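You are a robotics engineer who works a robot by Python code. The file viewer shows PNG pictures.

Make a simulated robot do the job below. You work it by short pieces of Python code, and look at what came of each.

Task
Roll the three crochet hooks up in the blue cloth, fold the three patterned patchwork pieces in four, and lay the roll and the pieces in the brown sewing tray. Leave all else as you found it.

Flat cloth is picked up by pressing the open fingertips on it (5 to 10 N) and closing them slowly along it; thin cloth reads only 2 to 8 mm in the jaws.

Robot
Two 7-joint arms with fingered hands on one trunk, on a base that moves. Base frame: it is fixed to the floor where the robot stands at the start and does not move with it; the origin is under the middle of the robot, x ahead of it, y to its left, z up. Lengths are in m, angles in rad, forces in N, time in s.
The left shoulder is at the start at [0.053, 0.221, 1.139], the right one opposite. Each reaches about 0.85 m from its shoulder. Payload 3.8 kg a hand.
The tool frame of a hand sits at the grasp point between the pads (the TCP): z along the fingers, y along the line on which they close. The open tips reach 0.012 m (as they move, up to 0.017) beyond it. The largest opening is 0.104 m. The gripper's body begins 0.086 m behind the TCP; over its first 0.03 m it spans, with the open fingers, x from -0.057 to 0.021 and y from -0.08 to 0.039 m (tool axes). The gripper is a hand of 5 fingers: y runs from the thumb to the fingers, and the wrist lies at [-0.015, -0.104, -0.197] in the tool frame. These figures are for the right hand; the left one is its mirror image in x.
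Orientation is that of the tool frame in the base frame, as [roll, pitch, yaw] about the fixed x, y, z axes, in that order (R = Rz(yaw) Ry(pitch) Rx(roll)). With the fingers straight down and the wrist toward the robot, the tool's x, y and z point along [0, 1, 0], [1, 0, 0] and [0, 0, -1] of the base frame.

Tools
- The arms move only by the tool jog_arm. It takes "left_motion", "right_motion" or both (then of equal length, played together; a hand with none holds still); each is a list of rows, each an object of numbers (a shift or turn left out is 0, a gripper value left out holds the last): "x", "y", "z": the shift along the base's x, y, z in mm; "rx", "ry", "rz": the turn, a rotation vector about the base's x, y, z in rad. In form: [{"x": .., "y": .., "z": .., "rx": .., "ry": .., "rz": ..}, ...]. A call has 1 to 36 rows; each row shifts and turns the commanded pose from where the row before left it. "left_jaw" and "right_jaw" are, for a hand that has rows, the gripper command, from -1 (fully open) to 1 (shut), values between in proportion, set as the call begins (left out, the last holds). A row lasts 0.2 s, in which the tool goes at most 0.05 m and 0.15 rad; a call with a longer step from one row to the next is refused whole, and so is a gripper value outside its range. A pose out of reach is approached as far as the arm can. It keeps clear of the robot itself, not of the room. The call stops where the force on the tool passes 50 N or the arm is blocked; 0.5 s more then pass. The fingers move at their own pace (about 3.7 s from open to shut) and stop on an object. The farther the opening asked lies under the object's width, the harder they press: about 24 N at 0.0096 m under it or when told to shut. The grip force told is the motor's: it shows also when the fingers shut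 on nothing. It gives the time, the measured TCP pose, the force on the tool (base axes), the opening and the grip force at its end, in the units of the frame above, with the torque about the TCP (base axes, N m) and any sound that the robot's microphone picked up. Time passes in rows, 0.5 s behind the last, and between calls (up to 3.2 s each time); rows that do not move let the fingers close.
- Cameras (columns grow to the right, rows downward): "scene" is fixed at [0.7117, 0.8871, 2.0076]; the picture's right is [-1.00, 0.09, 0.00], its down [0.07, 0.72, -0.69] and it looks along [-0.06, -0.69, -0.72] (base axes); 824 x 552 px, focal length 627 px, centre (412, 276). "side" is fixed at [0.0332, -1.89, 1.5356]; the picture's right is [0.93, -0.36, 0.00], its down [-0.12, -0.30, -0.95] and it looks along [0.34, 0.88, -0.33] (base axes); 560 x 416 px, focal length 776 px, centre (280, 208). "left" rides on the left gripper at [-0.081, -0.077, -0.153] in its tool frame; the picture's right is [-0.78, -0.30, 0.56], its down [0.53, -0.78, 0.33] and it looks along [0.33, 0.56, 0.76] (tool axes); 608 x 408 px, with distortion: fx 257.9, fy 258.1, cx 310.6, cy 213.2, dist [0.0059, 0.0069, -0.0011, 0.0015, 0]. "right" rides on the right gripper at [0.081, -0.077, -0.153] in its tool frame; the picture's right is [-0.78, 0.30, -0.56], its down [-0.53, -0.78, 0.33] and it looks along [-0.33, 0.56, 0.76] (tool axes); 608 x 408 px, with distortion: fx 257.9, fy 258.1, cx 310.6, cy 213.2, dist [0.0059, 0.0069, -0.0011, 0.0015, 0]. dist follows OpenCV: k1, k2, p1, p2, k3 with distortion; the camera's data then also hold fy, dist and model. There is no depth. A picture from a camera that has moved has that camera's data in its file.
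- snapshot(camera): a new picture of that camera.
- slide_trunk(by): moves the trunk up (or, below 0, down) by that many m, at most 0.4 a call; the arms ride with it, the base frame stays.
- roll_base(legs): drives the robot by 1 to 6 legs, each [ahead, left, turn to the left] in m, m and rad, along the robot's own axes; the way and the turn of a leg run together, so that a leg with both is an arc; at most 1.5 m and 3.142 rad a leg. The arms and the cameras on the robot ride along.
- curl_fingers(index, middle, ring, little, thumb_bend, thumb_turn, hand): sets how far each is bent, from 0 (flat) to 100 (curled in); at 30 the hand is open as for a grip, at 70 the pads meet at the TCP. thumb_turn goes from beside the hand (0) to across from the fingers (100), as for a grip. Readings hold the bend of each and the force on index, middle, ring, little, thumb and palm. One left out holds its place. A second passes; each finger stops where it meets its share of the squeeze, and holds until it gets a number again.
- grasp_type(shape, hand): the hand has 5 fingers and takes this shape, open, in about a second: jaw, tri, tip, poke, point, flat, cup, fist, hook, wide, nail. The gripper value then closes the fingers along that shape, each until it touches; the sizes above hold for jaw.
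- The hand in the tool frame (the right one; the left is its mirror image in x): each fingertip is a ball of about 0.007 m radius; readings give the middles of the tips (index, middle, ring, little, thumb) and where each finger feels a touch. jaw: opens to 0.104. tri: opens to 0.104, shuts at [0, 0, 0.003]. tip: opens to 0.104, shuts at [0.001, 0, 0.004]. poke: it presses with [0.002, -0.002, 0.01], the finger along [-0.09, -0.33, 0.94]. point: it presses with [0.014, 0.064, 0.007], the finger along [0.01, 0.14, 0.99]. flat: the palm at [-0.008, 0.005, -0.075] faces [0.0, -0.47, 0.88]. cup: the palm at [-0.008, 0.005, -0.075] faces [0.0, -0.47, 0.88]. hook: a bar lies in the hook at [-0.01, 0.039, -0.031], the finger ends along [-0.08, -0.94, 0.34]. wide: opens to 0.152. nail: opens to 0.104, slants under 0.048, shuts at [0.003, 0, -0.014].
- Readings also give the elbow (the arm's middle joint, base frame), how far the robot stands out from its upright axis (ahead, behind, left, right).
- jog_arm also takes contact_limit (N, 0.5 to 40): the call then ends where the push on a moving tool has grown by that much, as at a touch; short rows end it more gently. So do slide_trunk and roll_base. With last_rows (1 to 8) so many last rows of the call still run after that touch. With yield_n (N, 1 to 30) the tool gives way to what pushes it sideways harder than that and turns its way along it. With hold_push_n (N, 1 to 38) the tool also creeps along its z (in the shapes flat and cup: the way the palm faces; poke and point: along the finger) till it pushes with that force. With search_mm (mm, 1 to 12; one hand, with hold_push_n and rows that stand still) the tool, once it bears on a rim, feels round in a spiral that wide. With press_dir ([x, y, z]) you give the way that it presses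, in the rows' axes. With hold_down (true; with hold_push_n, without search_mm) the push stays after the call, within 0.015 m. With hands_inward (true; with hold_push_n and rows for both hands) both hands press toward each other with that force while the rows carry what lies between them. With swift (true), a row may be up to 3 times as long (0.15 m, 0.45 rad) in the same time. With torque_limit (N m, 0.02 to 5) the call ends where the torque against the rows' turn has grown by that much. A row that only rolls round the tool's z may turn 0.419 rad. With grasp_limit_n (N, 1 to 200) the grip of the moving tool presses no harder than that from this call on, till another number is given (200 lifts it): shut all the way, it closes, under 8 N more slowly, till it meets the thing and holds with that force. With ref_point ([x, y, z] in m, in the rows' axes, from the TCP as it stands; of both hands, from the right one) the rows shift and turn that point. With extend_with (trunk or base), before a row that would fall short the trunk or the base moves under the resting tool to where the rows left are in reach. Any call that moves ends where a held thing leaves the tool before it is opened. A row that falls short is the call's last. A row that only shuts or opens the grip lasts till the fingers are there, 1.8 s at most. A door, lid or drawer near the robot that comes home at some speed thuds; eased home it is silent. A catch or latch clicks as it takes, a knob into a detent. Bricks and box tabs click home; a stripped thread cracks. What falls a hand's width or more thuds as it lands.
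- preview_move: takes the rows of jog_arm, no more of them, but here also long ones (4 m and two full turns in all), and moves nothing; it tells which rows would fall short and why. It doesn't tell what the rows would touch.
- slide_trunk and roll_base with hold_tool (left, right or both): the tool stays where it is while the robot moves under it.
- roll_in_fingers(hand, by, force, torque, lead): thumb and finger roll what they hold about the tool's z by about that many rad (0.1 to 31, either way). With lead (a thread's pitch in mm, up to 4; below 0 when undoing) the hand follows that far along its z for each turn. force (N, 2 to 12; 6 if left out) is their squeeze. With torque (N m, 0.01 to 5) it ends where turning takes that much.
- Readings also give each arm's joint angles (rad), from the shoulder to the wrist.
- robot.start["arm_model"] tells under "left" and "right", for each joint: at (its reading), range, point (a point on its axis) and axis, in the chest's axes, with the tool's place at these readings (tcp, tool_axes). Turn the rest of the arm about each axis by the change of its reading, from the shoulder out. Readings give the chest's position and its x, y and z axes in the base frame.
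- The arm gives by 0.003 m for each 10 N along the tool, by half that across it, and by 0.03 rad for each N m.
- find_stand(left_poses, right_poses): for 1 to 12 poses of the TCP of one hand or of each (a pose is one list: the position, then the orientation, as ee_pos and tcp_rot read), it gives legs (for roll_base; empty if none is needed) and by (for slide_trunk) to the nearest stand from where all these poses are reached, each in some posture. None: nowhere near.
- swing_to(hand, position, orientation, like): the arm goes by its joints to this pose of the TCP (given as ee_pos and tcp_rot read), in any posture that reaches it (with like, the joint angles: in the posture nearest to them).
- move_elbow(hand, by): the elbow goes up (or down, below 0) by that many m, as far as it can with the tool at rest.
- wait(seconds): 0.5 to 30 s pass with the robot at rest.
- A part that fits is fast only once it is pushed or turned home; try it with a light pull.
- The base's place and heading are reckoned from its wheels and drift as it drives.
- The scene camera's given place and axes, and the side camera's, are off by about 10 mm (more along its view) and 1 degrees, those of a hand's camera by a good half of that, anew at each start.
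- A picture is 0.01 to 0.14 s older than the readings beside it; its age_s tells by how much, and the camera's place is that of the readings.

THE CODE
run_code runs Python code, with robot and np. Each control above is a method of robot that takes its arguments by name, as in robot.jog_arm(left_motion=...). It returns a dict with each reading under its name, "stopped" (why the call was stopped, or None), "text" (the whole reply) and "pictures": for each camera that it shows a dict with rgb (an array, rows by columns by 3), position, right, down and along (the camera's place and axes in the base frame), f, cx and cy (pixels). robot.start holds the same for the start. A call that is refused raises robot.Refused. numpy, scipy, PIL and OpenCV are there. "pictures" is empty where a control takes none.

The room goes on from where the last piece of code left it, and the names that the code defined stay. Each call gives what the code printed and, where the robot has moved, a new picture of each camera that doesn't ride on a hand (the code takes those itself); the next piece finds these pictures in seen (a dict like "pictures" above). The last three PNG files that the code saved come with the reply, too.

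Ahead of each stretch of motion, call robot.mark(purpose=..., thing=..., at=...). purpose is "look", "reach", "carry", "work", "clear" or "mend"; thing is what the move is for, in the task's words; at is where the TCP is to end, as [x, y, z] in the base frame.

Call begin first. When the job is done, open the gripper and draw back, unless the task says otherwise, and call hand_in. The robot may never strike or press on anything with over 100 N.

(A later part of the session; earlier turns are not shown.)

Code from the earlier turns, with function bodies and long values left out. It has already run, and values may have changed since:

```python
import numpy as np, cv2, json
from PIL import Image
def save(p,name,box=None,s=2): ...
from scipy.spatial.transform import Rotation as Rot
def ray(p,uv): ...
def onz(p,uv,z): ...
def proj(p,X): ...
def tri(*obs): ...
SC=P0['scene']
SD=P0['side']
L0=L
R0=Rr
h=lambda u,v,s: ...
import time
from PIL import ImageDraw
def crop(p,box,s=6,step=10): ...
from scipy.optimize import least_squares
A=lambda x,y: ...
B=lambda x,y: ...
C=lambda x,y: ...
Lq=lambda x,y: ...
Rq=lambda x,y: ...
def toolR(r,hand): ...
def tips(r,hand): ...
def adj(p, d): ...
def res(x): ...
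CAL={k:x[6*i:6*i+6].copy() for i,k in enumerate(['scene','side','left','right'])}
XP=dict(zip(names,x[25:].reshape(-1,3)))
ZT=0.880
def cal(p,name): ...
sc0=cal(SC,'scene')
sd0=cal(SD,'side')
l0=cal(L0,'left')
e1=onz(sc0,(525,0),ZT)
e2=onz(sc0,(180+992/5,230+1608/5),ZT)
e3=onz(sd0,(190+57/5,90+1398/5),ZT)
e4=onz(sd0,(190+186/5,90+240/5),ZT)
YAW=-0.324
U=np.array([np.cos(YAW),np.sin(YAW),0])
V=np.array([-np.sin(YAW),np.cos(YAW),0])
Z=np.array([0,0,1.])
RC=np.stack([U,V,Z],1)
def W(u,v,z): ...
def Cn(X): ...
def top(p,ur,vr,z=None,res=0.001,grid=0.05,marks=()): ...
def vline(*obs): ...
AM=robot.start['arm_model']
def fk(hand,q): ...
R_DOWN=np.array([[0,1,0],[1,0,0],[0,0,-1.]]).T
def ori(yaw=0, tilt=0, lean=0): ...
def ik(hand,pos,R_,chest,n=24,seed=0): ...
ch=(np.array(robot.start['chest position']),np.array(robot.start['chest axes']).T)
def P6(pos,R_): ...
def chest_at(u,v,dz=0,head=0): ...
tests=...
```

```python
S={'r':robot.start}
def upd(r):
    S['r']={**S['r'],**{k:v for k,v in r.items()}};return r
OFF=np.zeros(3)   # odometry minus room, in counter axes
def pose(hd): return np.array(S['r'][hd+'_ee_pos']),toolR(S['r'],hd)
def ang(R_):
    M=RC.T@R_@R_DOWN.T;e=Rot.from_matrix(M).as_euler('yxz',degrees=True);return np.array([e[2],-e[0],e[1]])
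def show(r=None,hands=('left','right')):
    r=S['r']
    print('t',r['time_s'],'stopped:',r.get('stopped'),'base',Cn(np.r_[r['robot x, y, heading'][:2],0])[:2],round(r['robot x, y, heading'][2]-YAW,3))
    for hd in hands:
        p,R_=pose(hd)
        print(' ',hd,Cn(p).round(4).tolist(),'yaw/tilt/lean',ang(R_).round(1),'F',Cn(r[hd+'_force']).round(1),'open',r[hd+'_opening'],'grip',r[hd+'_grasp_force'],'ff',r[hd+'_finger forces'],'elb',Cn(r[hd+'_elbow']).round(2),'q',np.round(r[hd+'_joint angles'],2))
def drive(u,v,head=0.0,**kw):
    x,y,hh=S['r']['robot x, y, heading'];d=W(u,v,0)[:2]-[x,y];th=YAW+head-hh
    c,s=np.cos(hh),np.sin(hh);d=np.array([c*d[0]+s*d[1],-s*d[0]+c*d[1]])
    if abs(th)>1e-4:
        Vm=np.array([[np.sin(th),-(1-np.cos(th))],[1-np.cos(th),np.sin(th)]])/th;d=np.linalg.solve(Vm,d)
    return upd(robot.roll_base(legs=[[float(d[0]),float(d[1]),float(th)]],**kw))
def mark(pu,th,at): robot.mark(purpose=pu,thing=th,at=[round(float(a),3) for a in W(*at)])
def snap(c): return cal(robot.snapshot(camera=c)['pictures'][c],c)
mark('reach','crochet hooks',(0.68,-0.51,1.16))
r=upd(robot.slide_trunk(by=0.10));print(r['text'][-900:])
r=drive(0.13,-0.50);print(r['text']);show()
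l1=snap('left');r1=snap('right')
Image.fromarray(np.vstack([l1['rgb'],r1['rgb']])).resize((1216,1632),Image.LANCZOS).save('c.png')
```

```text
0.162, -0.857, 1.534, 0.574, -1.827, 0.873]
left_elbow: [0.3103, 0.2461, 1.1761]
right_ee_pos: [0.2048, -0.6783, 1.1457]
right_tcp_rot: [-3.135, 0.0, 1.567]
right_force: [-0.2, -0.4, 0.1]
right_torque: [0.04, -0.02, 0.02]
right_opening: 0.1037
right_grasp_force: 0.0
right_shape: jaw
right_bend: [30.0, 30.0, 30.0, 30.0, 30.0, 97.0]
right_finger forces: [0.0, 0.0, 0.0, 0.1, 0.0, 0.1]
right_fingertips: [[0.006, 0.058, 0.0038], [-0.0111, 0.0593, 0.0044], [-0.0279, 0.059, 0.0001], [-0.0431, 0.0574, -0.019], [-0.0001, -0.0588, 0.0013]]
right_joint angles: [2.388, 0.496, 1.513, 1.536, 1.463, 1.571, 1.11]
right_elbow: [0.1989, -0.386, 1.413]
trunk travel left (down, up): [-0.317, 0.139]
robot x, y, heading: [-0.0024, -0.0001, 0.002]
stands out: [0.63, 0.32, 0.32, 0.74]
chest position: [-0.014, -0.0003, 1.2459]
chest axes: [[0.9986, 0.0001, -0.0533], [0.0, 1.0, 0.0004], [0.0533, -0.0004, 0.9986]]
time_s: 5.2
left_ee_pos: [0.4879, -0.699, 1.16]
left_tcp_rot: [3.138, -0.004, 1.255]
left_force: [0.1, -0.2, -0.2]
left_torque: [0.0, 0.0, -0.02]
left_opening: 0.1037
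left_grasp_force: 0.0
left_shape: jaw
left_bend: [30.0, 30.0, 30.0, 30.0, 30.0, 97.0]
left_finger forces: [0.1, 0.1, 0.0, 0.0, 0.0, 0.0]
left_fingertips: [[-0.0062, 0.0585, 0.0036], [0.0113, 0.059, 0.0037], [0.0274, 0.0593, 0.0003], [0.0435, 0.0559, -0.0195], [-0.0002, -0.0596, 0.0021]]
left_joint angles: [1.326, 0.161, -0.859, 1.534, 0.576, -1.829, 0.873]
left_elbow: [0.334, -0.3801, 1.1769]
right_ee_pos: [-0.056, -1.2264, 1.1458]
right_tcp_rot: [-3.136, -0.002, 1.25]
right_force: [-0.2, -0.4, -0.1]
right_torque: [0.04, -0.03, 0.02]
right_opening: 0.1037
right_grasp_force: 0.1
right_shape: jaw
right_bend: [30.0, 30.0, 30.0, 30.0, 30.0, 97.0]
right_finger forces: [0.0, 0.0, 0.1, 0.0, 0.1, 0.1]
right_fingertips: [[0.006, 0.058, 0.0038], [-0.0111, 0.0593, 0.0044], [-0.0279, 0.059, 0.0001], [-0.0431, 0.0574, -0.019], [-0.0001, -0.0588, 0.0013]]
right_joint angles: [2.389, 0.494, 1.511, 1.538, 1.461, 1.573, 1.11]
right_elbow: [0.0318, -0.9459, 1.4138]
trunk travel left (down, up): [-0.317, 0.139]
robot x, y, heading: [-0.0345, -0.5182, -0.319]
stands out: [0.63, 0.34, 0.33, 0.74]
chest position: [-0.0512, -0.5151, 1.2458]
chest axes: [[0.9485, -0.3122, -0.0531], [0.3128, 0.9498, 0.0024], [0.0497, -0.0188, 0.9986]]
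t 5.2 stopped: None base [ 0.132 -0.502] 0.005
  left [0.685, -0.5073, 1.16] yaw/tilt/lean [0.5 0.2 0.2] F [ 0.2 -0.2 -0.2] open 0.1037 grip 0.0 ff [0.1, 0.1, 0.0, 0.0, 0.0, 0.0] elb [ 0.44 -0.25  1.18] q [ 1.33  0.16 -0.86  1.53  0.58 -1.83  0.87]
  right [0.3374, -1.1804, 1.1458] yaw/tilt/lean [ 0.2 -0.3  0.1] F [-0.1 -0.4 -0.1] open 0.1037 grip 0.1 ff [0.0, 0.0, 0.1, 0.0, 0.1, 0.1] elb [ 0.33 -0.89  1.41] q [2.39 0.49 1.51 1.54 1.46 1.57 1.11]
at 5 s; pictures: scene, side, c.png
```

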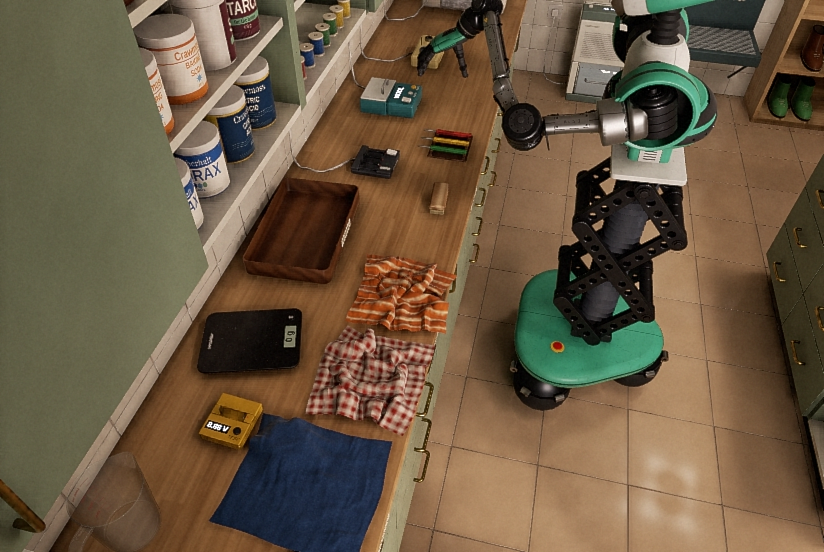

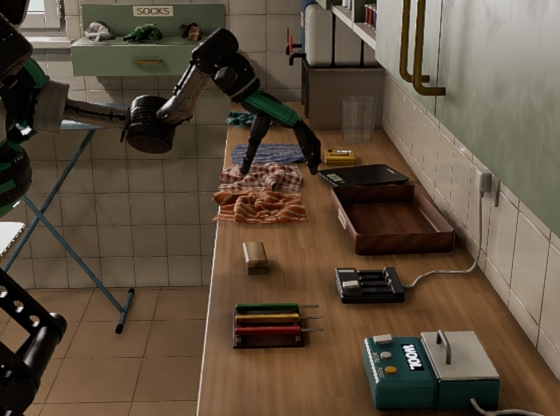

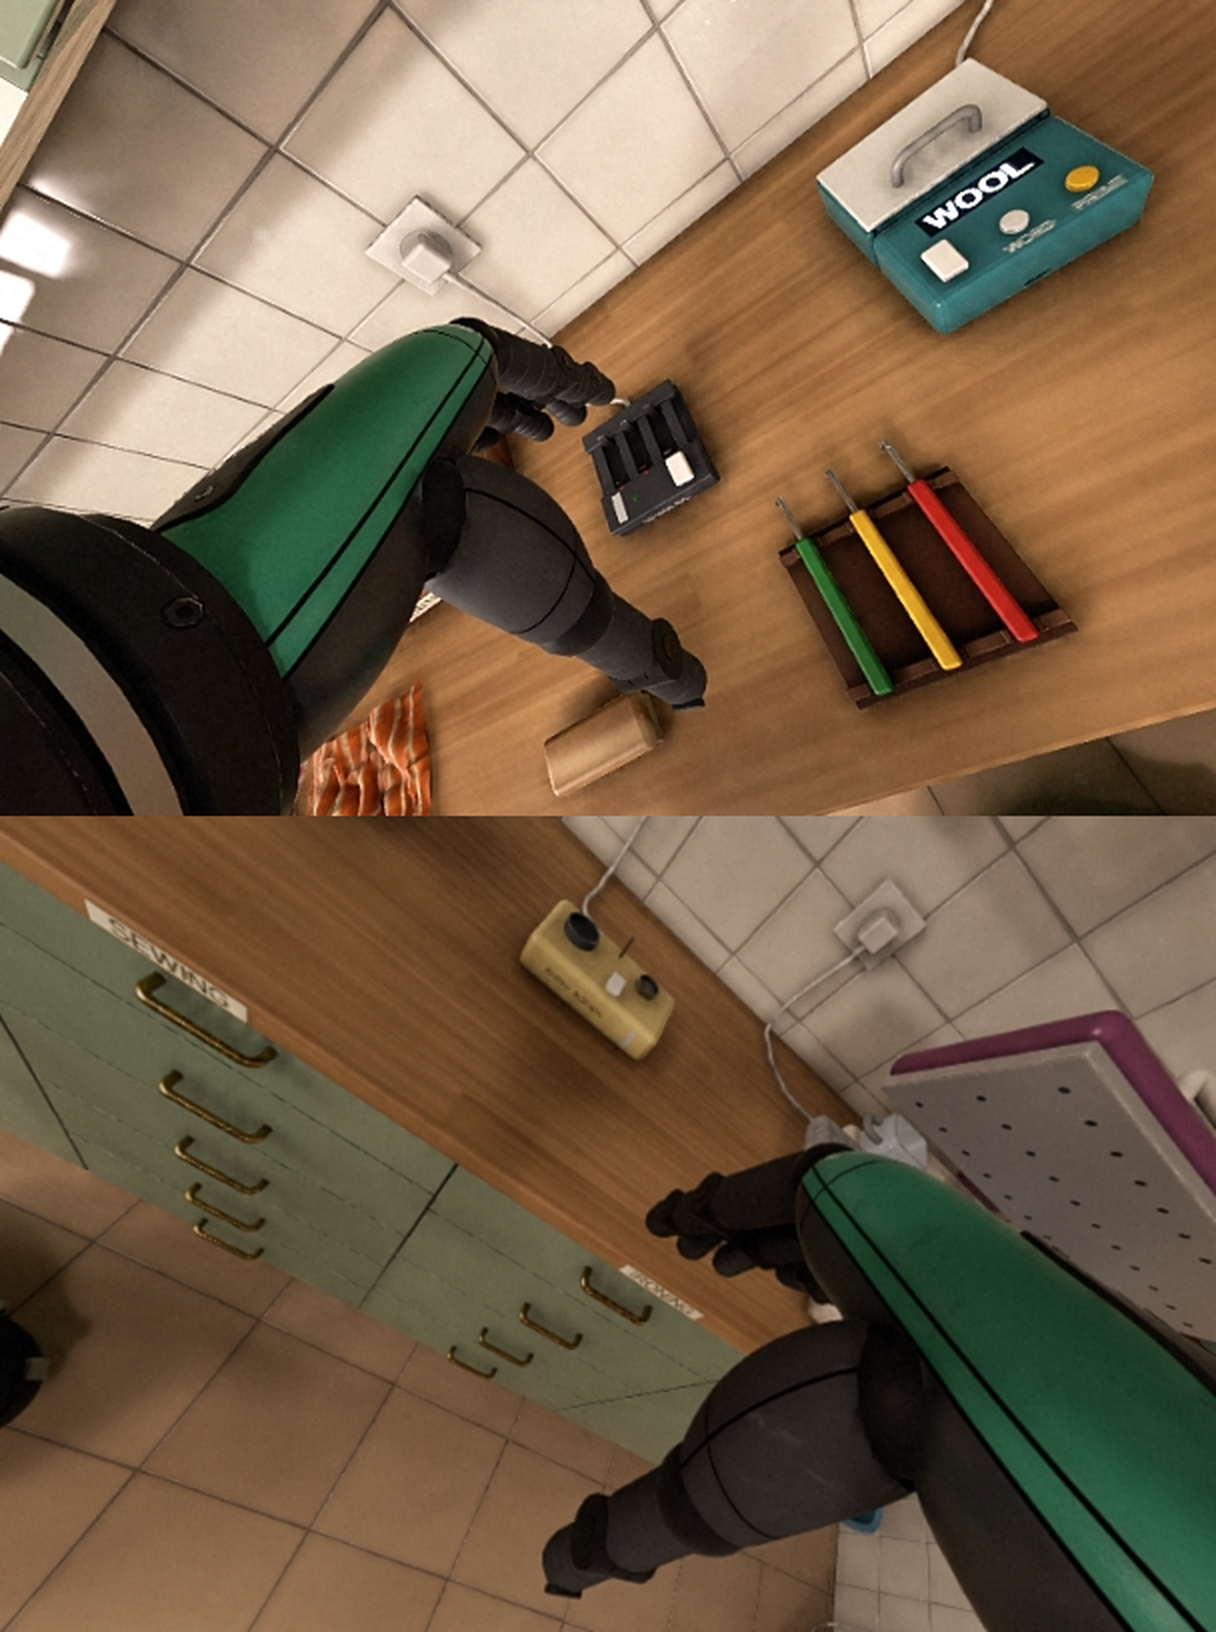

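```python
top(l1,(0.57,0.79),(-0.68,-0.46),z=0.899,res=0.00025,grid=0.02).save('a.png')
crop(l1,(370,200,560,370),7,10).save('b.png')
```

```text
at 5 s; pictures: a.png, b.png
```

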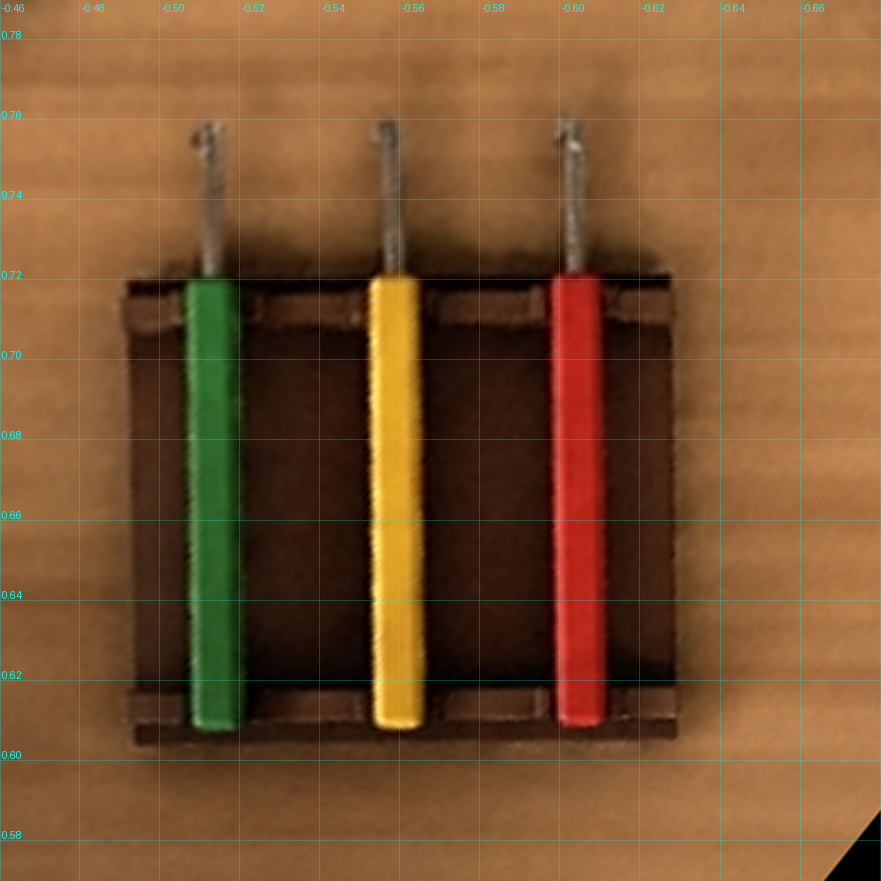

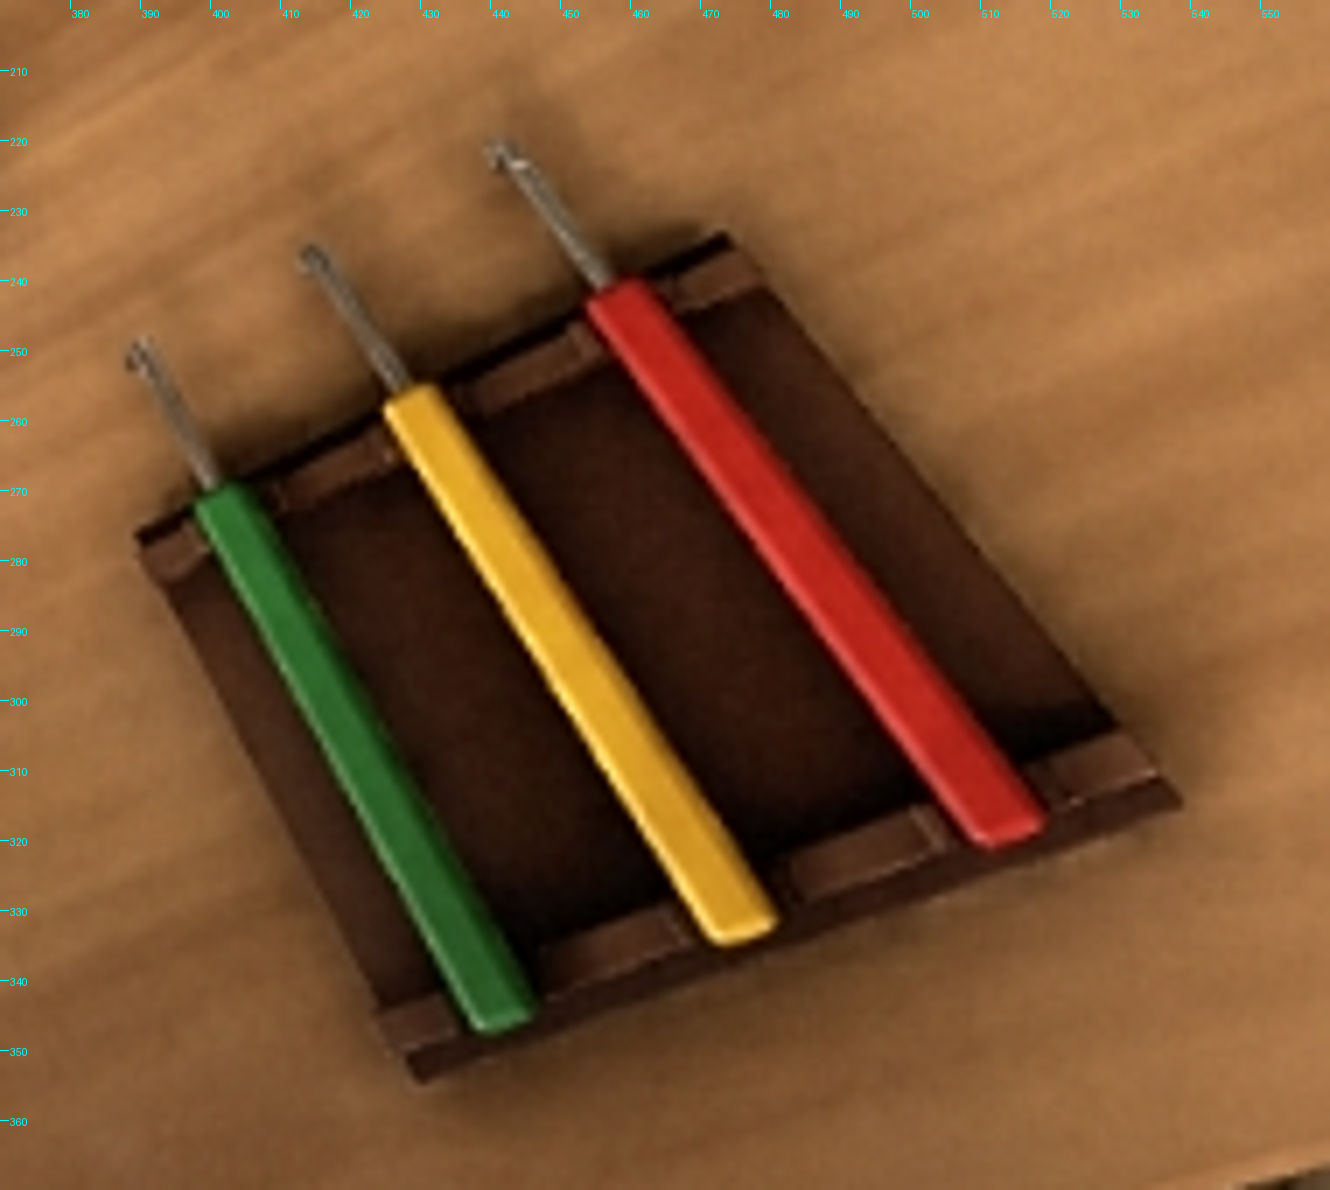

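```python
from scipy.interpolate import PchipInterpolator
from scipy.spatial.transform import Slerp
def rows_for(paths,step=0.04,wstep=0.12,ease=True,start=None,tail=0):
    # paths: hand -> list of (uvz, (yaw,tilt,lean)) in counter axes
    PP={};RR={}
    for hd,w in paths.items():
        p,R_=(start[hd] if start else pose(hd))
        PP[hd]=np.array([p]+[W(*a[0]) for a in w]);RR[hd]=Rot.from_matrix([R_]+[(ori(*a[1]) if not isinstance(a[1],np.ndarray) or a[1].ndim==1 else a[1]) for a in w])
    n=len(next(iter(PP.values())))
    seg=np.max([np.maximum(np.linalg.norm(np.diff(PP[hd],axis=0),axis=1)/step,(RR[hd][1:]*RR[hd][:-1].inv()).magnitude()/wstep) for hd in PP],axis=0)+1e-6
    kn=np.r_[0,np.cumsum(seg)]
    fp={hd:PchipInterpolator(kn,PP[hd]) for hd in PP};fr={hd:Slerp(kn,RR[hd]) for hd in PP}
    tt=np.linspace(0,kn[-1],400)
    ds=np.max([np.maximum(np.linalg.norm(np.diff(fp[hd](tt),axis=0),axis=1)/step,(fr[hd](tt[1:])*fr[hd](tt[:-1]).inv()).magnitude()/wstep) for hd in PP],axis=0)+1e-9
    ss=np.r_[0,np.cumsum(ds)];Ls=ss[-1]
    N=max(1,int(np.ceil(Ls)))
    while True:
        w=np.ones(N)
        if ease and N>=3: w[0]=0.5;w[-1]=0.4
        if ease and N>=6: w[1]=0.85;w[-2]=0.75
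        if Ls/w.sum()<=1.0001: break
        N+=1
    t=np.clip(np.interp(np.r_[0,np.cumsum(w)]/w.sum()*Ls,ss,tt),0,kn[-1]);out={}
    for hd in PP:
        d=np.diff(fp[hd](t),axis=0)*1000;Rs=fr[hd](t);rv=(Rs[1:]*Rs[:-1].inv()).as_rotvec()
        out[hd+'_motion']=[dict(x=float(a[0]),y=float(a[1]),z=float(a[2]),rx=float(b[0]),ry=float(b[1]),rz=float(b[2])) for a,b in zip(d,rv)]+[{'x':0.0}]*tail
    return out
def jaw(w): return float(np.clip(1-2*w/0.104,-1,1))
def prev(paths,**kw):
    m=rows_for(paths,**kw);r=robot.preview_move(**m);print(len(next(iter(m.values()))),'rows:',r['text'][:700]);return r
def go(paths,step=0.04,wstep=0.12,ease=True,tail=0,**kw):
    m=rows_for(paths,step,wstep,ease,tail=tail);r=upd(robot.jog_arm(**m,**kw))
    extra=[l for l in r['text'].split('\n') if ':' not in l or l.split(':')[0] not in r]
    if r['stopped'] or len(extra)>1: print('>>',r['stopped'],extra)
    return r
pl={'left':[((.667,-.5135,1.05),(-55,0)),((.667,-.5135,.945),(-90,0))],'right':[((.55,-.93,1.10),(50,0)),((.667,-.76,1.01),(90,0))]}
prev(pl)
prev({'right':[((.55,-.93,1.10),(50,0)),((.667,-.76,1.01),(90,0)),((.667,-.6,.9),(90,0))]})
prev({'right':[((.55,-.93,1.10),(50,0)),((.667,-.76,1.01),(90,0)),((.667,-.6,.9),(90,0)),((.667,-.62,1.0),(45,0)),((.667,-.5,0.9),(0,10))]})
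```

```text
16 rows: every row is in reach
left fingertips at the last pose, as now bent (base frame): [[0.445, -0.749, 0.942], [0.461, -0.756, 0.941], [0.476, -0.762, 0.945], [0.492, -0.764, 0.964], [0.488, -0.64, 0.944]]
right fingertips at the last pose, as now bent (base frame): [[0.404, -0.874, 1.009], [0.42, -0.878, 1.008], [0.436, -0.884, 1.012], [0.45, -0.89, 1.031], [0.372, -0.986, 1.01]]
21 rows: right hand would fall short: row 21 (row 21: joint 2, 3 at its end (1 is at the shoulder); short by 0.006 m and 0.0 rad; another posture of the arm reaches the last pose; with extend_with the robot looks for a place from which the rows are in reach)
right fingertips at the last pose, as now bent (base frame): [[0.455, -0.722, 0.899], [0.471, -0.726, 0.898], [0.487, -0.732, 0.902], [0.501, -0.738, 0.921], [0.423, -0.835, 0.9]]
34 rows: right hand would fall short: row 20, 21, 22, 23, 24, 25, 26, 27, 28, 29, 30, 31, 32, 33, 34 (row 20: joint 2, 3 at its end (1 is at the shoulder); short by 0.01 m and 0.0 rad; another posture of the arm reaches the last pose; with extend_with the robot looks for a place from which the rows are in reach)
right fingertips at the last pose, as now bent (base frame): [[0.53, -0.697, 0.909], [0.526, -0.713, 0.909], [0.52, -0.729, 0.913], [0.51, -0.741, 0.931], [0.419, -0.665, 0.89]]
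at 5 s; pictures: scene, side
```

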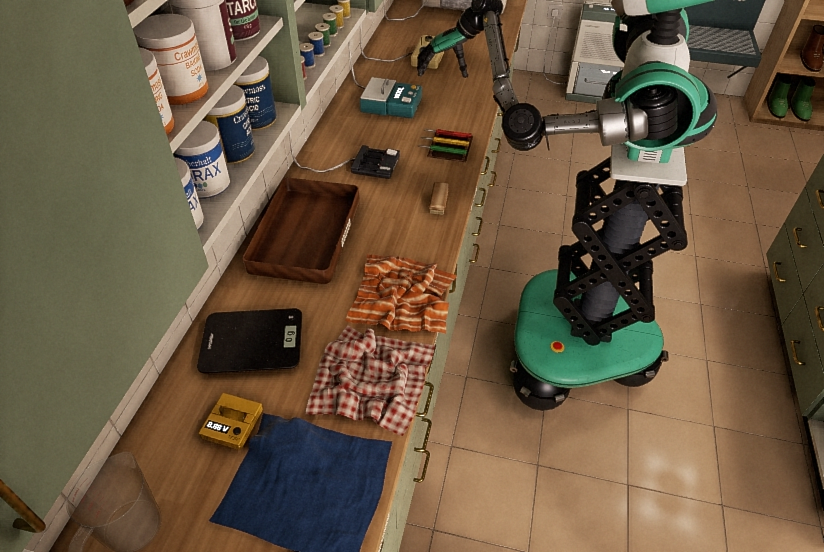

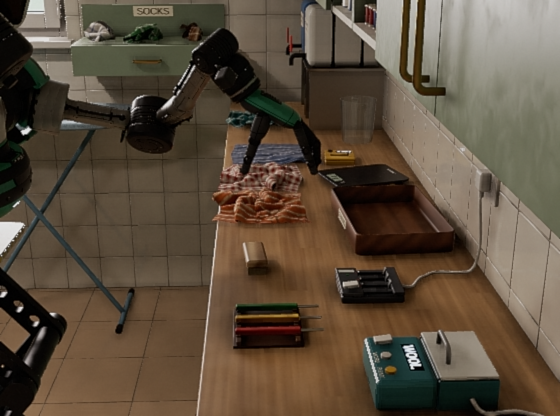

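```python
def chest(): return (np.array(S['r']['chest position']),np.array(S['r']['chest axes']).T)
def ik1(hand,pos,R_,q0,chs=None):
    cp,cR=chs or chest();pt=cR.T@(pos-cp);Rt=cR.T@R_;rg=np.array(AM[hand]['range']);q0=np.array(q0,float)
    def f(q):
        p,R2,_=fk(hand,q);return np.r_[(p-pt)*50,10*Rot.from_matrix(R2@Rt.T).as_rotvec(),0.02*(q-q0)]
    s=least_squares(f,np.clip(q0,rg[:,0]+.01,rg[:,1]-.01),bounds=(rg[:,0],rg[:,1]))
    return s.x,np.linalg.norm(s.fun[:6])
q0=np.array(S['r']['right_joint angles']);cp,cR=chest()
for tgt,like in [((.6,-.8,1.08),[1.2,.7,-1.4,1.5,1.7,-1.0,-.9]),((.6,-.8,1.08),[1.2,.7,-1.4,1.5,-1.4,1.0,2.2])]:
    q1,e=ik1('right',W(*tgt),ori(90),like);print(q1,e)
    for t in np.linspace(0,1,7):
        p,R_,J=fk('right',q0+(q1-q0)*t);print(round(t,2),Cn(cp+cR@p),Cn(cp+cR@J[3]),Cn(cp+cR@J[5]))
```

```text
[ 1.388  1.155 -1.165  1.507  2.067 -1.525 -1.199] 3.362744989150002e-05
0.0 [ 0.337 -1.18   1.146] [ 0.331 -0.889  1.413] [ 0.234 -1.196  1.344]
0.17 [ 0.086 -1.317  1.279] [ 0.336 -0.912  1.382] [ 0.143 -1.172  1.44 ]
0.33 [-0.022 -1.243  1.602] [ 0.338 -0.929  1.352] [ 0.145 -1.102  1.555]
0.5 [ 0.172 -1.017  1.841] [ 0.338 -0.942  1.322] [ 0.244 -1.015  1.629]
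0.67 [ 0.51  -0.812  1.758] [ 0.334 -0.955  1.289] [ 0.401 -0.941  1.611]
0.83 [ 0.692 -0.744  1.414] [ 0.322 -0.967  1.254] [ 0.548 -0.901  1.484]
1.0 [ 0.6  -0.8   1.08] [ 0.3   -0.981  1.221] [ 0.615 -0.904  1.277]
[ 1.397  1.156 -1.177  1.506 -1.07   1.522  1.94 ] 3.1129538943520555e-05
0.0 [ 0.337 -1.18   1.146] [ 0.331 -0.889  1.413] [ 0.234 -1.196  1.344]
0.17 [ 0.086 -1.16   1.224] [ 0.336 -0.912  1.382] [ 0.142 -1.172  1.441]
0.33 [-0.02  -1.031  1.422] [ 0.337 -0.929  1.353] [ 0.144 -1.101  1.556]
0.5 [ 0.091 -0.856  1.59 ] [ 0.337 -0.942  1.323] [ 0.244 -1.014  1.63 ]
0.67 [ 0.343 -0.725  1.583] [ 0.334 -0.955  1.29 ] [ 0.401 -0.939  1.612]
0.83 [ 0.561 -0.705  1.375] [ 0.322 -0.967  1.255] [ 0.549 -0.9    1.484]
1.0 [ 0.6  -0.8   1.08] [ 0.299 -0.981  1.222] [ 0.615 -0.904  1.277]
at 5 s; pictures: none, as the robot has not moved
```

```python
mark('reach','red crochet hook',(.60,-.82,1.08))
p6=P6(W(.60,-.82,1.08),ori(90))
try:
    r=upd(robot.swing_to(hand='right',position=p6[:3],orientation=p6[3:],like=[1.388,1.155,-1.165,1.507,2.067,-1.525,-1.199]));show();print(r['text'][:300])
except robot.Refused as e: print('refused',e)
```

```text
refused it found no way there; nothing moved
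at 5 s; pictures: scene, side
```

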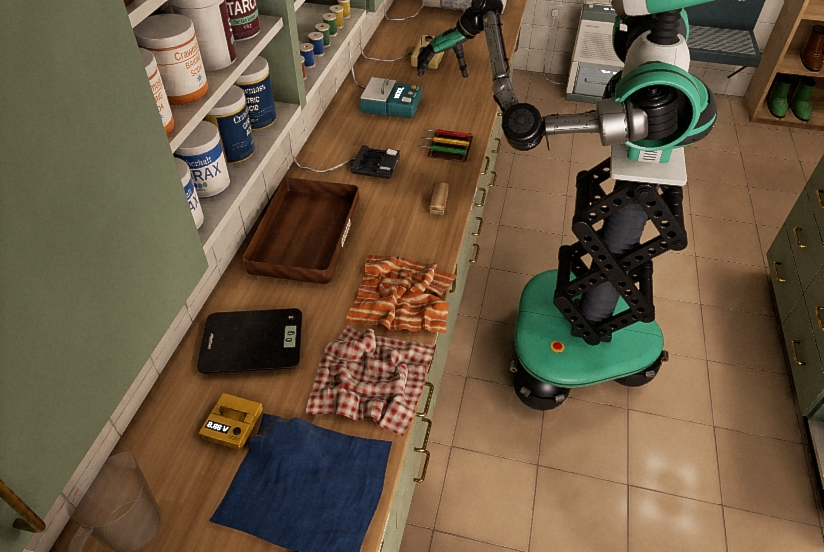

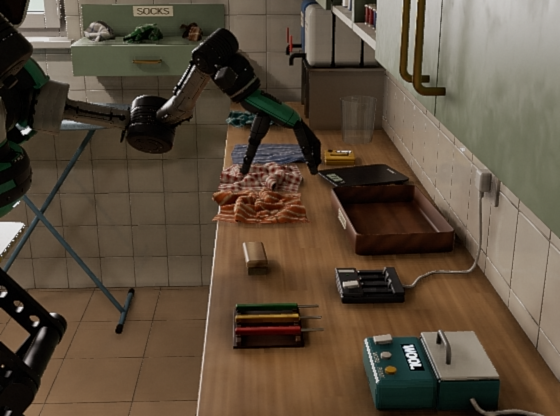

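```python
from scipy.optimize import minimize
rg=np.array(AM['right']['range'])
def fkC(hd,q):
    p,R_,J=fk(hd,q);return Cn(cp+cR@p),cR@R_,Cn(cp+J@cR.T)
def legcost(qa,qb,n=9,verbose=False):
    Ps=[];pen=0
    for t in np.linspace(0,1,n):
        p,R_,J=fkC('right',qa+(qb-qa)*t);Ps.append(p)
        for x_ in (p,J[5],J[3]):
            pen+=max(0,min(x_[0]-0.44,1.04-x_[2]))**2+max(0,x_[0]-0.7)**2+max(0,x_[1]+0.76)**2
        if verbose: print(round(t,2),p,ang(R_).round(0),J[3],J[5])
    Ps=np.array(Ps);d=Ps[-1]-Ps[0];Ln=np.linalg.norm(d)+1e-9
    s=np.clip((Ps-Ps[0])@d/Ln**2,0,1);dev=np.linalg.norm(Ps-Ps[0]-s[:,None]*d,axis=1).max()
    sink=min(Ps[0,2],Ps[-1,2])-Ps[:,2].min()
    if verbose: print('dev',dev,'sink',sink)
    return np.linalg.norm(np.diff(Ps,axis=0),axis=1).sum()+0.1*np.abs(qb-qa).max()+200*(pen+max(0,dev-0.15)**2+max(0,sink-0.025)**2)
qg,e=ik1('right',W(.64,-.78,1.05),ori(90),[1.2,.7,-1.4,1.5,1.7,-1.0,-.9]);print(qg,e)
best=[]
for qm in ([0.8,0.5,0.1,1.0,1.7,0,0.2],[1.3,0.7,0.1,0.3,1.7,0,0.2],[1.5,0.6,0.5,0.4,1.5,1.0,0.5],[1.3,0.9,-0.8,0.4,1.7,-0.5,-0.2]):
    s=minimize(lambda q:legcost(q0,q)+legcost(q,qg),qm,bounds=[(a+.15,b-.15) for a,b in rg],method='L-BFGS-B',options=dict(maxiter=40));best.append((s.fun,s.x));print(s.fun,s.x)
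qm=min(best,key=lambda t:t[0])[1]
legcost(q0,qm,verbose=True);legcost(qm,qg,verbose=True)
```

```text
[ 1.375  1.001 -1.193  1.34   2.012 -1.495 -1.245] 4.30051498097571e-05
4.845703547462076 [-1.002  0.887  0.669  1.967  1.867  1.857  2.588]
2.6310237007512347 [ 1.005  1.898 -0.463  0.185  2.712 -0.883 -0.193]
3.2418497213201345 [ 2.297  0.407  2.151  0.271  0.845 -0.309  0.893]
1.8321659340010872 [-0.476  0.846  1.307  0.656  2.712 -1.292  1.089]
0.0 [ 0.337 -1.18   1.146] [ 0. -0.  0.] [ 0.331 -0.889  1.413] [ 0.234 -1.196  1.344]
0.12 [ 0.293 -1.289  1.115] [ -4. -22. -23.] [ 0.373 -0.899  1.339] [ 0.274 -1.213  1.324]
0.25 [ 0.256 -1.38   1.132] [  8. -47. -47.] [ 0.385 -0.909  1.257] [ 0.308 -1.228  1.287]
0.38 [ 0.25  -1.441  1.171] [ 48. -92. -59.] [ 0.368 -0.919  1.18 ] [ 0.33  -1.241  1.234]
0.5 [ 0.275 -1.467  1.203] [  91. -135.  -50.] [ 0.326 -0.928  1.116] [ 0.33  -1.253  1.171]
0.62 [ 0.309 -1.463  1.206] [ 114. -152.  -31.] [ 0.267 -0.938  1.073] [ 0.305 -1.263  1.106]
0.75 [ 0.329 -1.435  1.184] [ 130. -157.  -13.] [ 0.2   -0.946  1.055] [ 0.252 -1.271  1.052]
0.88 [ 0.318 -1.392  1.151] [ 145. -154.    1.] [ 0.134 -0.955  1.062] [ 0.178 -1.278  1.019]
1.0 [ 0.277 -1.341  1.128] [ 161. -147.   11.] [ 0.078 -0.963  1.09 ] [ 0.091 -1.284  1.018]
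dev 0.14863585349740355 sink 0.013323507513497646
0.0 [ 0.277 -1.341  1.128] [ 161. -147.   11.] [ 0.078 -0.963  1.09 ] [ 0.091 -1.284  1.018]
0.12 [ 0.417 -1.258  1.102] [ 173. -146.   29.] [ 0.123 -0.964  1.075] [ 0.217 -1.271  1.002]
0.25 [ 0.528 -1.151  1.097] [-176. -148.   49.] [ 0.17  -0.963  1.071] [ 0.34  -1.239  1.013]
0.38 [ 0.601 -1.036  1.101] [-170. -155.   72.] [ 0.213 -0.961  1.078] [ 0.448 -1.189  1.045]
0.5 [ 0.639 -0.93   1.103] [56. 57. 82.] [ 0.253 -0.958  1.093] [ 0.535 -1.127  1.091]
0.62 [ 0.652 -0.847  1.097] [49. 34. 58.] [ 0.285 -0.956  1.116] [ 0.597 -1.059  1.142]
0.75 [ 0.651 -0.794  1.084] [59. 24. 34.] [ 0.31  -0.955  1.144] [ 0.635 -0.991  1.188]
0.88 [ 0.645 -0.773  1.066] [72. 14. 14.] [ 0.327 -0.954  1.176] [ 0.652 -0.931  1.224]
1.0 [ 0.64 -0.78  1.05] [90. -0. -0.] [ 0.336 -0.955  1.209] [ 0.655 -0.884  1.247]
dev 0.10879597786302611 sink 0.0
at 5 s; pictures: none, as the robot has not moved
```

```python
rs=np.random.RandomState(1);t0=time.time();best=[(1.832,qm)]
def tot(q): return legcost(q0,q,7)+legcost(q,qg,7)
c=[]
for k in range(1500):
    q=np.array([rs.uniform(-.8,2.6),rs.uniform(0,1.5),rs.uniform(-1.5,1.6),rs.uniform(.2,1.6),rs.uniform(0,2.7),rs.uniform(-1.6,1.6),rs.uniform(-1.2,1.5)]);c.append((tot(q),q))
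    if time.time()-t0>25: break
c.sort(key=lambda t:t[0]);print(len(c))
for f_,q in c[:6]:
    s=minimize(tot,q,bounds=[(a+.15,b-.15) for a,b in rg],method='L-BFGS-B',options=dict(maxiter=40));best.append((s.fun,s.x));print(round(f_,2),s.fun,s.x)
    if time.time()-t0>55: break
qm=min(best,key=lambda t:t[0])[1]
legcost(q0,qm,verbose=True);legcost(qm,qg,verbose=True)
```

```text
1500
3.15 1.821619956919191 [-0.466  0.869  1.286  0.652  2.712 -1.269  0.988]
3.23 1.8203408337189384 [-0.488  0.889  1.305  0.629  2.712 -1.303  1.215]
3.27 1.8234704874239034 [-0.403  0.869  1.294  0.652  2.712 -1.219  0.634]
3.59 1.8202826882471221 [-0.473  0.881  1.303  0.641  2.712 -1.289  1.194]
4.08 1.8250423451222595 [-0.394  0.871  1.306  0.646  2.712 -1.21   0.485]
4.67 1.828369078362633 [-0.303  0.829  1.31   0.676  2.702 -1.098  0.755]
0.0 [ 0.337 -1.18   1.146] [ 0. -0.  0.] [ 0.331 -0.889  1.413] [ 0.234 -1.196  1.344]
0.12 [ 0.291 -1.289  1.114] [ -5. -21. -23.] [ 0.372 -0.9    1.338] [ 0.272 -1.214  1.324]
0.25 [ 0.252 -1.38   1.131] [  6. -46. -47.] [ 0.383 -0.911  1.258] [ 0.305 -1.23   1.287]
0.38 [ 0.244 -1.442  1.172] [ 45. -90. -61.] [ 0.365 -0.922  1.181] [ 0.325 -1.244  1.236]
0.5 [ 0.267 -1.47   1.206] [  92. -136.  -53.] [ 0.324 -0.932  1.119] [ 0.325 -1.256  1.176]
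0.62 [ 0.302 -1.467  1.214] [ 116. -154.  -34.] [ 0.265 -0.942  1.078] [ 0.301 -1.267  1.114]
0.75 [ 0.325 -1.441  1.195] [ 132. -158.  -17.] [ 0.199 -0.951  1.061] [ 0.251 -1.277  1.062]
0.88 [ 0.32  -1.399  1.164] [ 148. -155.   -3.] [ 0.135 -0.96   1.069] [ 0.18  -1.284  1.031]
1.0 [ 0.284 -1.349  1.14 ] [ 164. -147.    6.] [ 0.082 -0.969  1.097] [ 0.099 -1.291  1.03 ]
dev 0.1409009294260124 sink 0.026228594642423886
0.0 [ 0.284 -1.349  1.14 ] [ 164. -147.    6.] [ 0.082 -0.969  1.097] [ 0.099 -1.291  1.03 ]
0.12 [ 0.42  -1.266  1.113] [ 175. -145.   25.] [ 0.126 -0.969  1.082] [ 0.22  -1.277  1.015]
0.25 [ 0.529 -1.159  1.106] [-174. -145.   46.] [ 0.17  -0.967  1.077] [ 0.339 -1.245  1.024]
0.38 [ 0.601 -1.044  1.107] [-164. -149.   70.] [ 0.213 -0.964  1.083] [ 0.446 -1.195  1.053]
0.5 [ 0.639 -0.937  1.107] [49. 50. 85.] [ 0.251 -0.961  1.097] [ 0.532 -1.133  1.096]
0.62 [ 0.652 -0.853  1.099] [46. 31. 60.] [ 0.284 -0.959  1.119] [ 0.594 -1.065  1.144]
0.75 [ 0.651 -0.799  1.084] [57. 24. 35.] [ 0.309 -0.956  1.146] [ 0.633 -0.996  1.189]
0.88 [ 0.645 -0.776  1.066] [71. 14. 14.] [ 0.326 -0.955  1.177] [ 0.651 -0.934  1.224]
1.0 [ 0.64 -0.78  1.05] [90. -0. -0.] [ 0.336 -0.955  1.209] [ 0.655 -0.884  1.247]
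dev 0.10971719299641283 sink 0.0
at 5 s; pictures: none, as the robot has not moved
```

```python
def swing_q(hd,q):
    cp,cR=chest();p,R_,_=fk(hd,q);p6=P6(cp+cR@p,cR@R_)
    return upd(robot.swing_to(hand=hd,position=p6[:3],orientation=p6[3:],like=[float(a) for a in q]))
mark('reach','red crochet hook',(.64,-.78,1.05))
try:
    swing_q('right',np.array([-0.466,0.869,1.286,0.652,2.69,-1.269,0.988]));show(hands=['right'])
    swing_q('right',qg);show()
except robot.Refused as e: print('refused',e)
```

```text
refused it found no way there; nothing moved
at 5 s; pictures: scene, side
```

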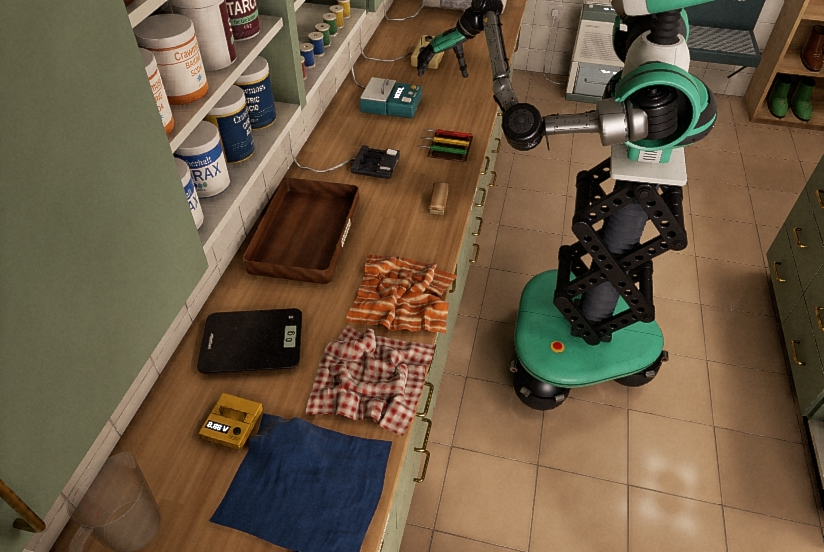

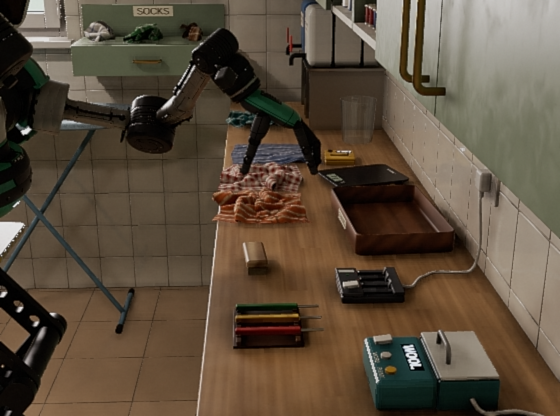

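```python
def legcost(qa,qb,n=9,verbose=False):
    Ps=[];pen=0;ts=np.linspace(0,1,n)
    for t in ts:
        p,R_,J=fkC('right',qa+(qb-qa)*t);Ps.append(p)
        for x_ in (p,J[5],J[3]):
            pen+=max(0,min(x_[0]-0.44,1.04-x_[2]))**2+max(0,x_[0]-0.7)**2+max(0,x_[1]+0.76)**2
        if verbose: print(round(t,2),p,ang(R_).round(0),J[3],J[5])
    Ps=np.array(Ps);dev=np.linalg.norm(Ps-Ps[0]-ts[:,None]*(Ps[-1]-Ps[0]),axis=1).max()
    sink=min(Ps[0,2],Ps[-1,2])-Ps[:,2].min()
    if verbose: print('dev',dev,'sink',sink)
    return np.linalg.norm(np.diff(Ps,axis=0),axis=1).sum()+0.1*np.abs(qb-qa).max()+200*(pen+max(0,dev-0.14)**2+max(0,sink-0.02)**2)
legcost(q0,np.array([-0.466,0.869,1.286,0.652,2.69,-1.269,0.988]),verbose=True)
fin=[((.667,-.76,1.01),(90,0)),((.667,-.6,.9),(90,0)),((.667,-.62,1.0),(45,0)),((.667,-.42,0.9),(0,10))]
def pv(w):
    m=rows_for({'right':w},step=0.15,wstep=0.45,ease=False);r=robot.preview_move(**m);return len(m['right_motion']),r['text'].split('\n')[0][:170]
for mid in [((.45,-1.05,1.0),(0,55)),((.45,-1.05,1.15),(0,55)),((.35,-1.1,.85),(0,40)),((.5,-1.25,1.1),(-40,55)),((.7,-1.15,1.15),(-20,50)),((.8,-1.0,1.15),(-10,53)),((.45,-1.0,1.25),(0,80))]:
    print(mid,pv([mid]+fin))
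```

```text
0.0 [ 0.337 -1.18   1.146] [ 0. -0.  0.] [ 0.331 -0.889  1.413] [ 0.234 -1.196  1.344]
0.12 [ 0.29  -1.289  1.115] [ -3. -22. -24.] [ 0.372 -0.9    1.339] [ 0.272 -1.213  1.325]
0.25 [ 0.252 -1.381  1.134] [ 10. -49. -46.] [ 0.384 -0.91   1.258] [ 0.306 -1.229  1.289]
0.38 [ 0.246 -1.442  1.177] [ 50. -94. -57.] [ 0.367 -0.921  1.182] [ 0.327 -1.243  1.238]
0.5 [ 0.272 -1.468  1.211] [  90. -135.  -46.] [ 0.325 -0.931  1.119] [ 0.328 -1.255  1.177]
0.62 [ 0.311 -1.464  1.217] [ 112. -151.  -27.] [ 0.267 -0.94   1.077] [ 0.305 -1.265  1.114]
0.75 [ 0.336 -1.435  1.194] [ 128. -156.   -9.] [ 0.201 -0.95   1.059] [ 0.256 -1.274  1.061]
0.88 [ 0.33  -1.392  1.157] [ 143. -153.    7.] [ 0.137 -0.958  1.066] [ 0.185 -1.282  1.027]
1.0 [ 0.292 -1.34   1.129] [ 160. -146.   17.] [ 0.082 -0.967  1.094] [ 0.102 -1.288  1.024]
dev 0.2249505908727117 sink 0.014070741058014091
((0.45, -1.05, 1.0), (0, 55)) (12, 'right hand would fall short: row 8, 9, 10, 11, 12 (row 8: joint 2, 3 at its end (1 is at the shoulder); short by 0.006 m and 0.0 rad; another posture of the arm reaches t')
((0.45, -1.05, 1.15), (0, 55)) (12, 'right hand would fall short: row 8, 9, 10, 11, 12 (row 8: joint 2, 3 at its end (1 is at the shoulder); short by 0.006 m and 0.0 rad; another posture of the arm reaches t')
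((0.35, -1.1, 0.85), (0, 40)) (12, 'right hand would fall short: row 8, 9, 10, 11, 12 (row 8: joint 2, 3 at its end (1 is at the shoulder); short by 0.006 m and 0.0 rad; another posture of the arm reaches t')
((0.5, -1.25, 1.1), (-40, 55)) (13, 'right hand would fall short: row 10, 11, 12, 13 (row 10: joint 2, 3 at its end (1 is at the shoulder); short by 0.019 m and 0.209 rad; another posture of the arm reaches ')
((0.7, -1.15, 1.15), (-20, 50)) (13, 'right hand would fall short: row 10, 11, 12, 13 (row 10: joint 2, 3 at its end (1 is at the shoulder); short by 0.046 m and 0.401 rad; another posture of the arm reaches ')
((0.8, -1.0, 1.15), (-10, 53)) (13, 'right hand would fall short: row 10, 11, 12, 13 (row 10: joint 2, 3 at its end (1 is at the shoulder); short by 0.022 m and 0.262 rad; another posture of the arm reaches ')
((0.45, -1.0, 1.25), (0, 80)) (13, 'right hand would fall short: row 10, 11, 12, 13 (row 10: joint 2, 3 at its end (1 is at the shoulder); short by 0.027 m and 0.297 rad; another posture of the arm reaches ')
at 5 s; pictures: scene, side
```

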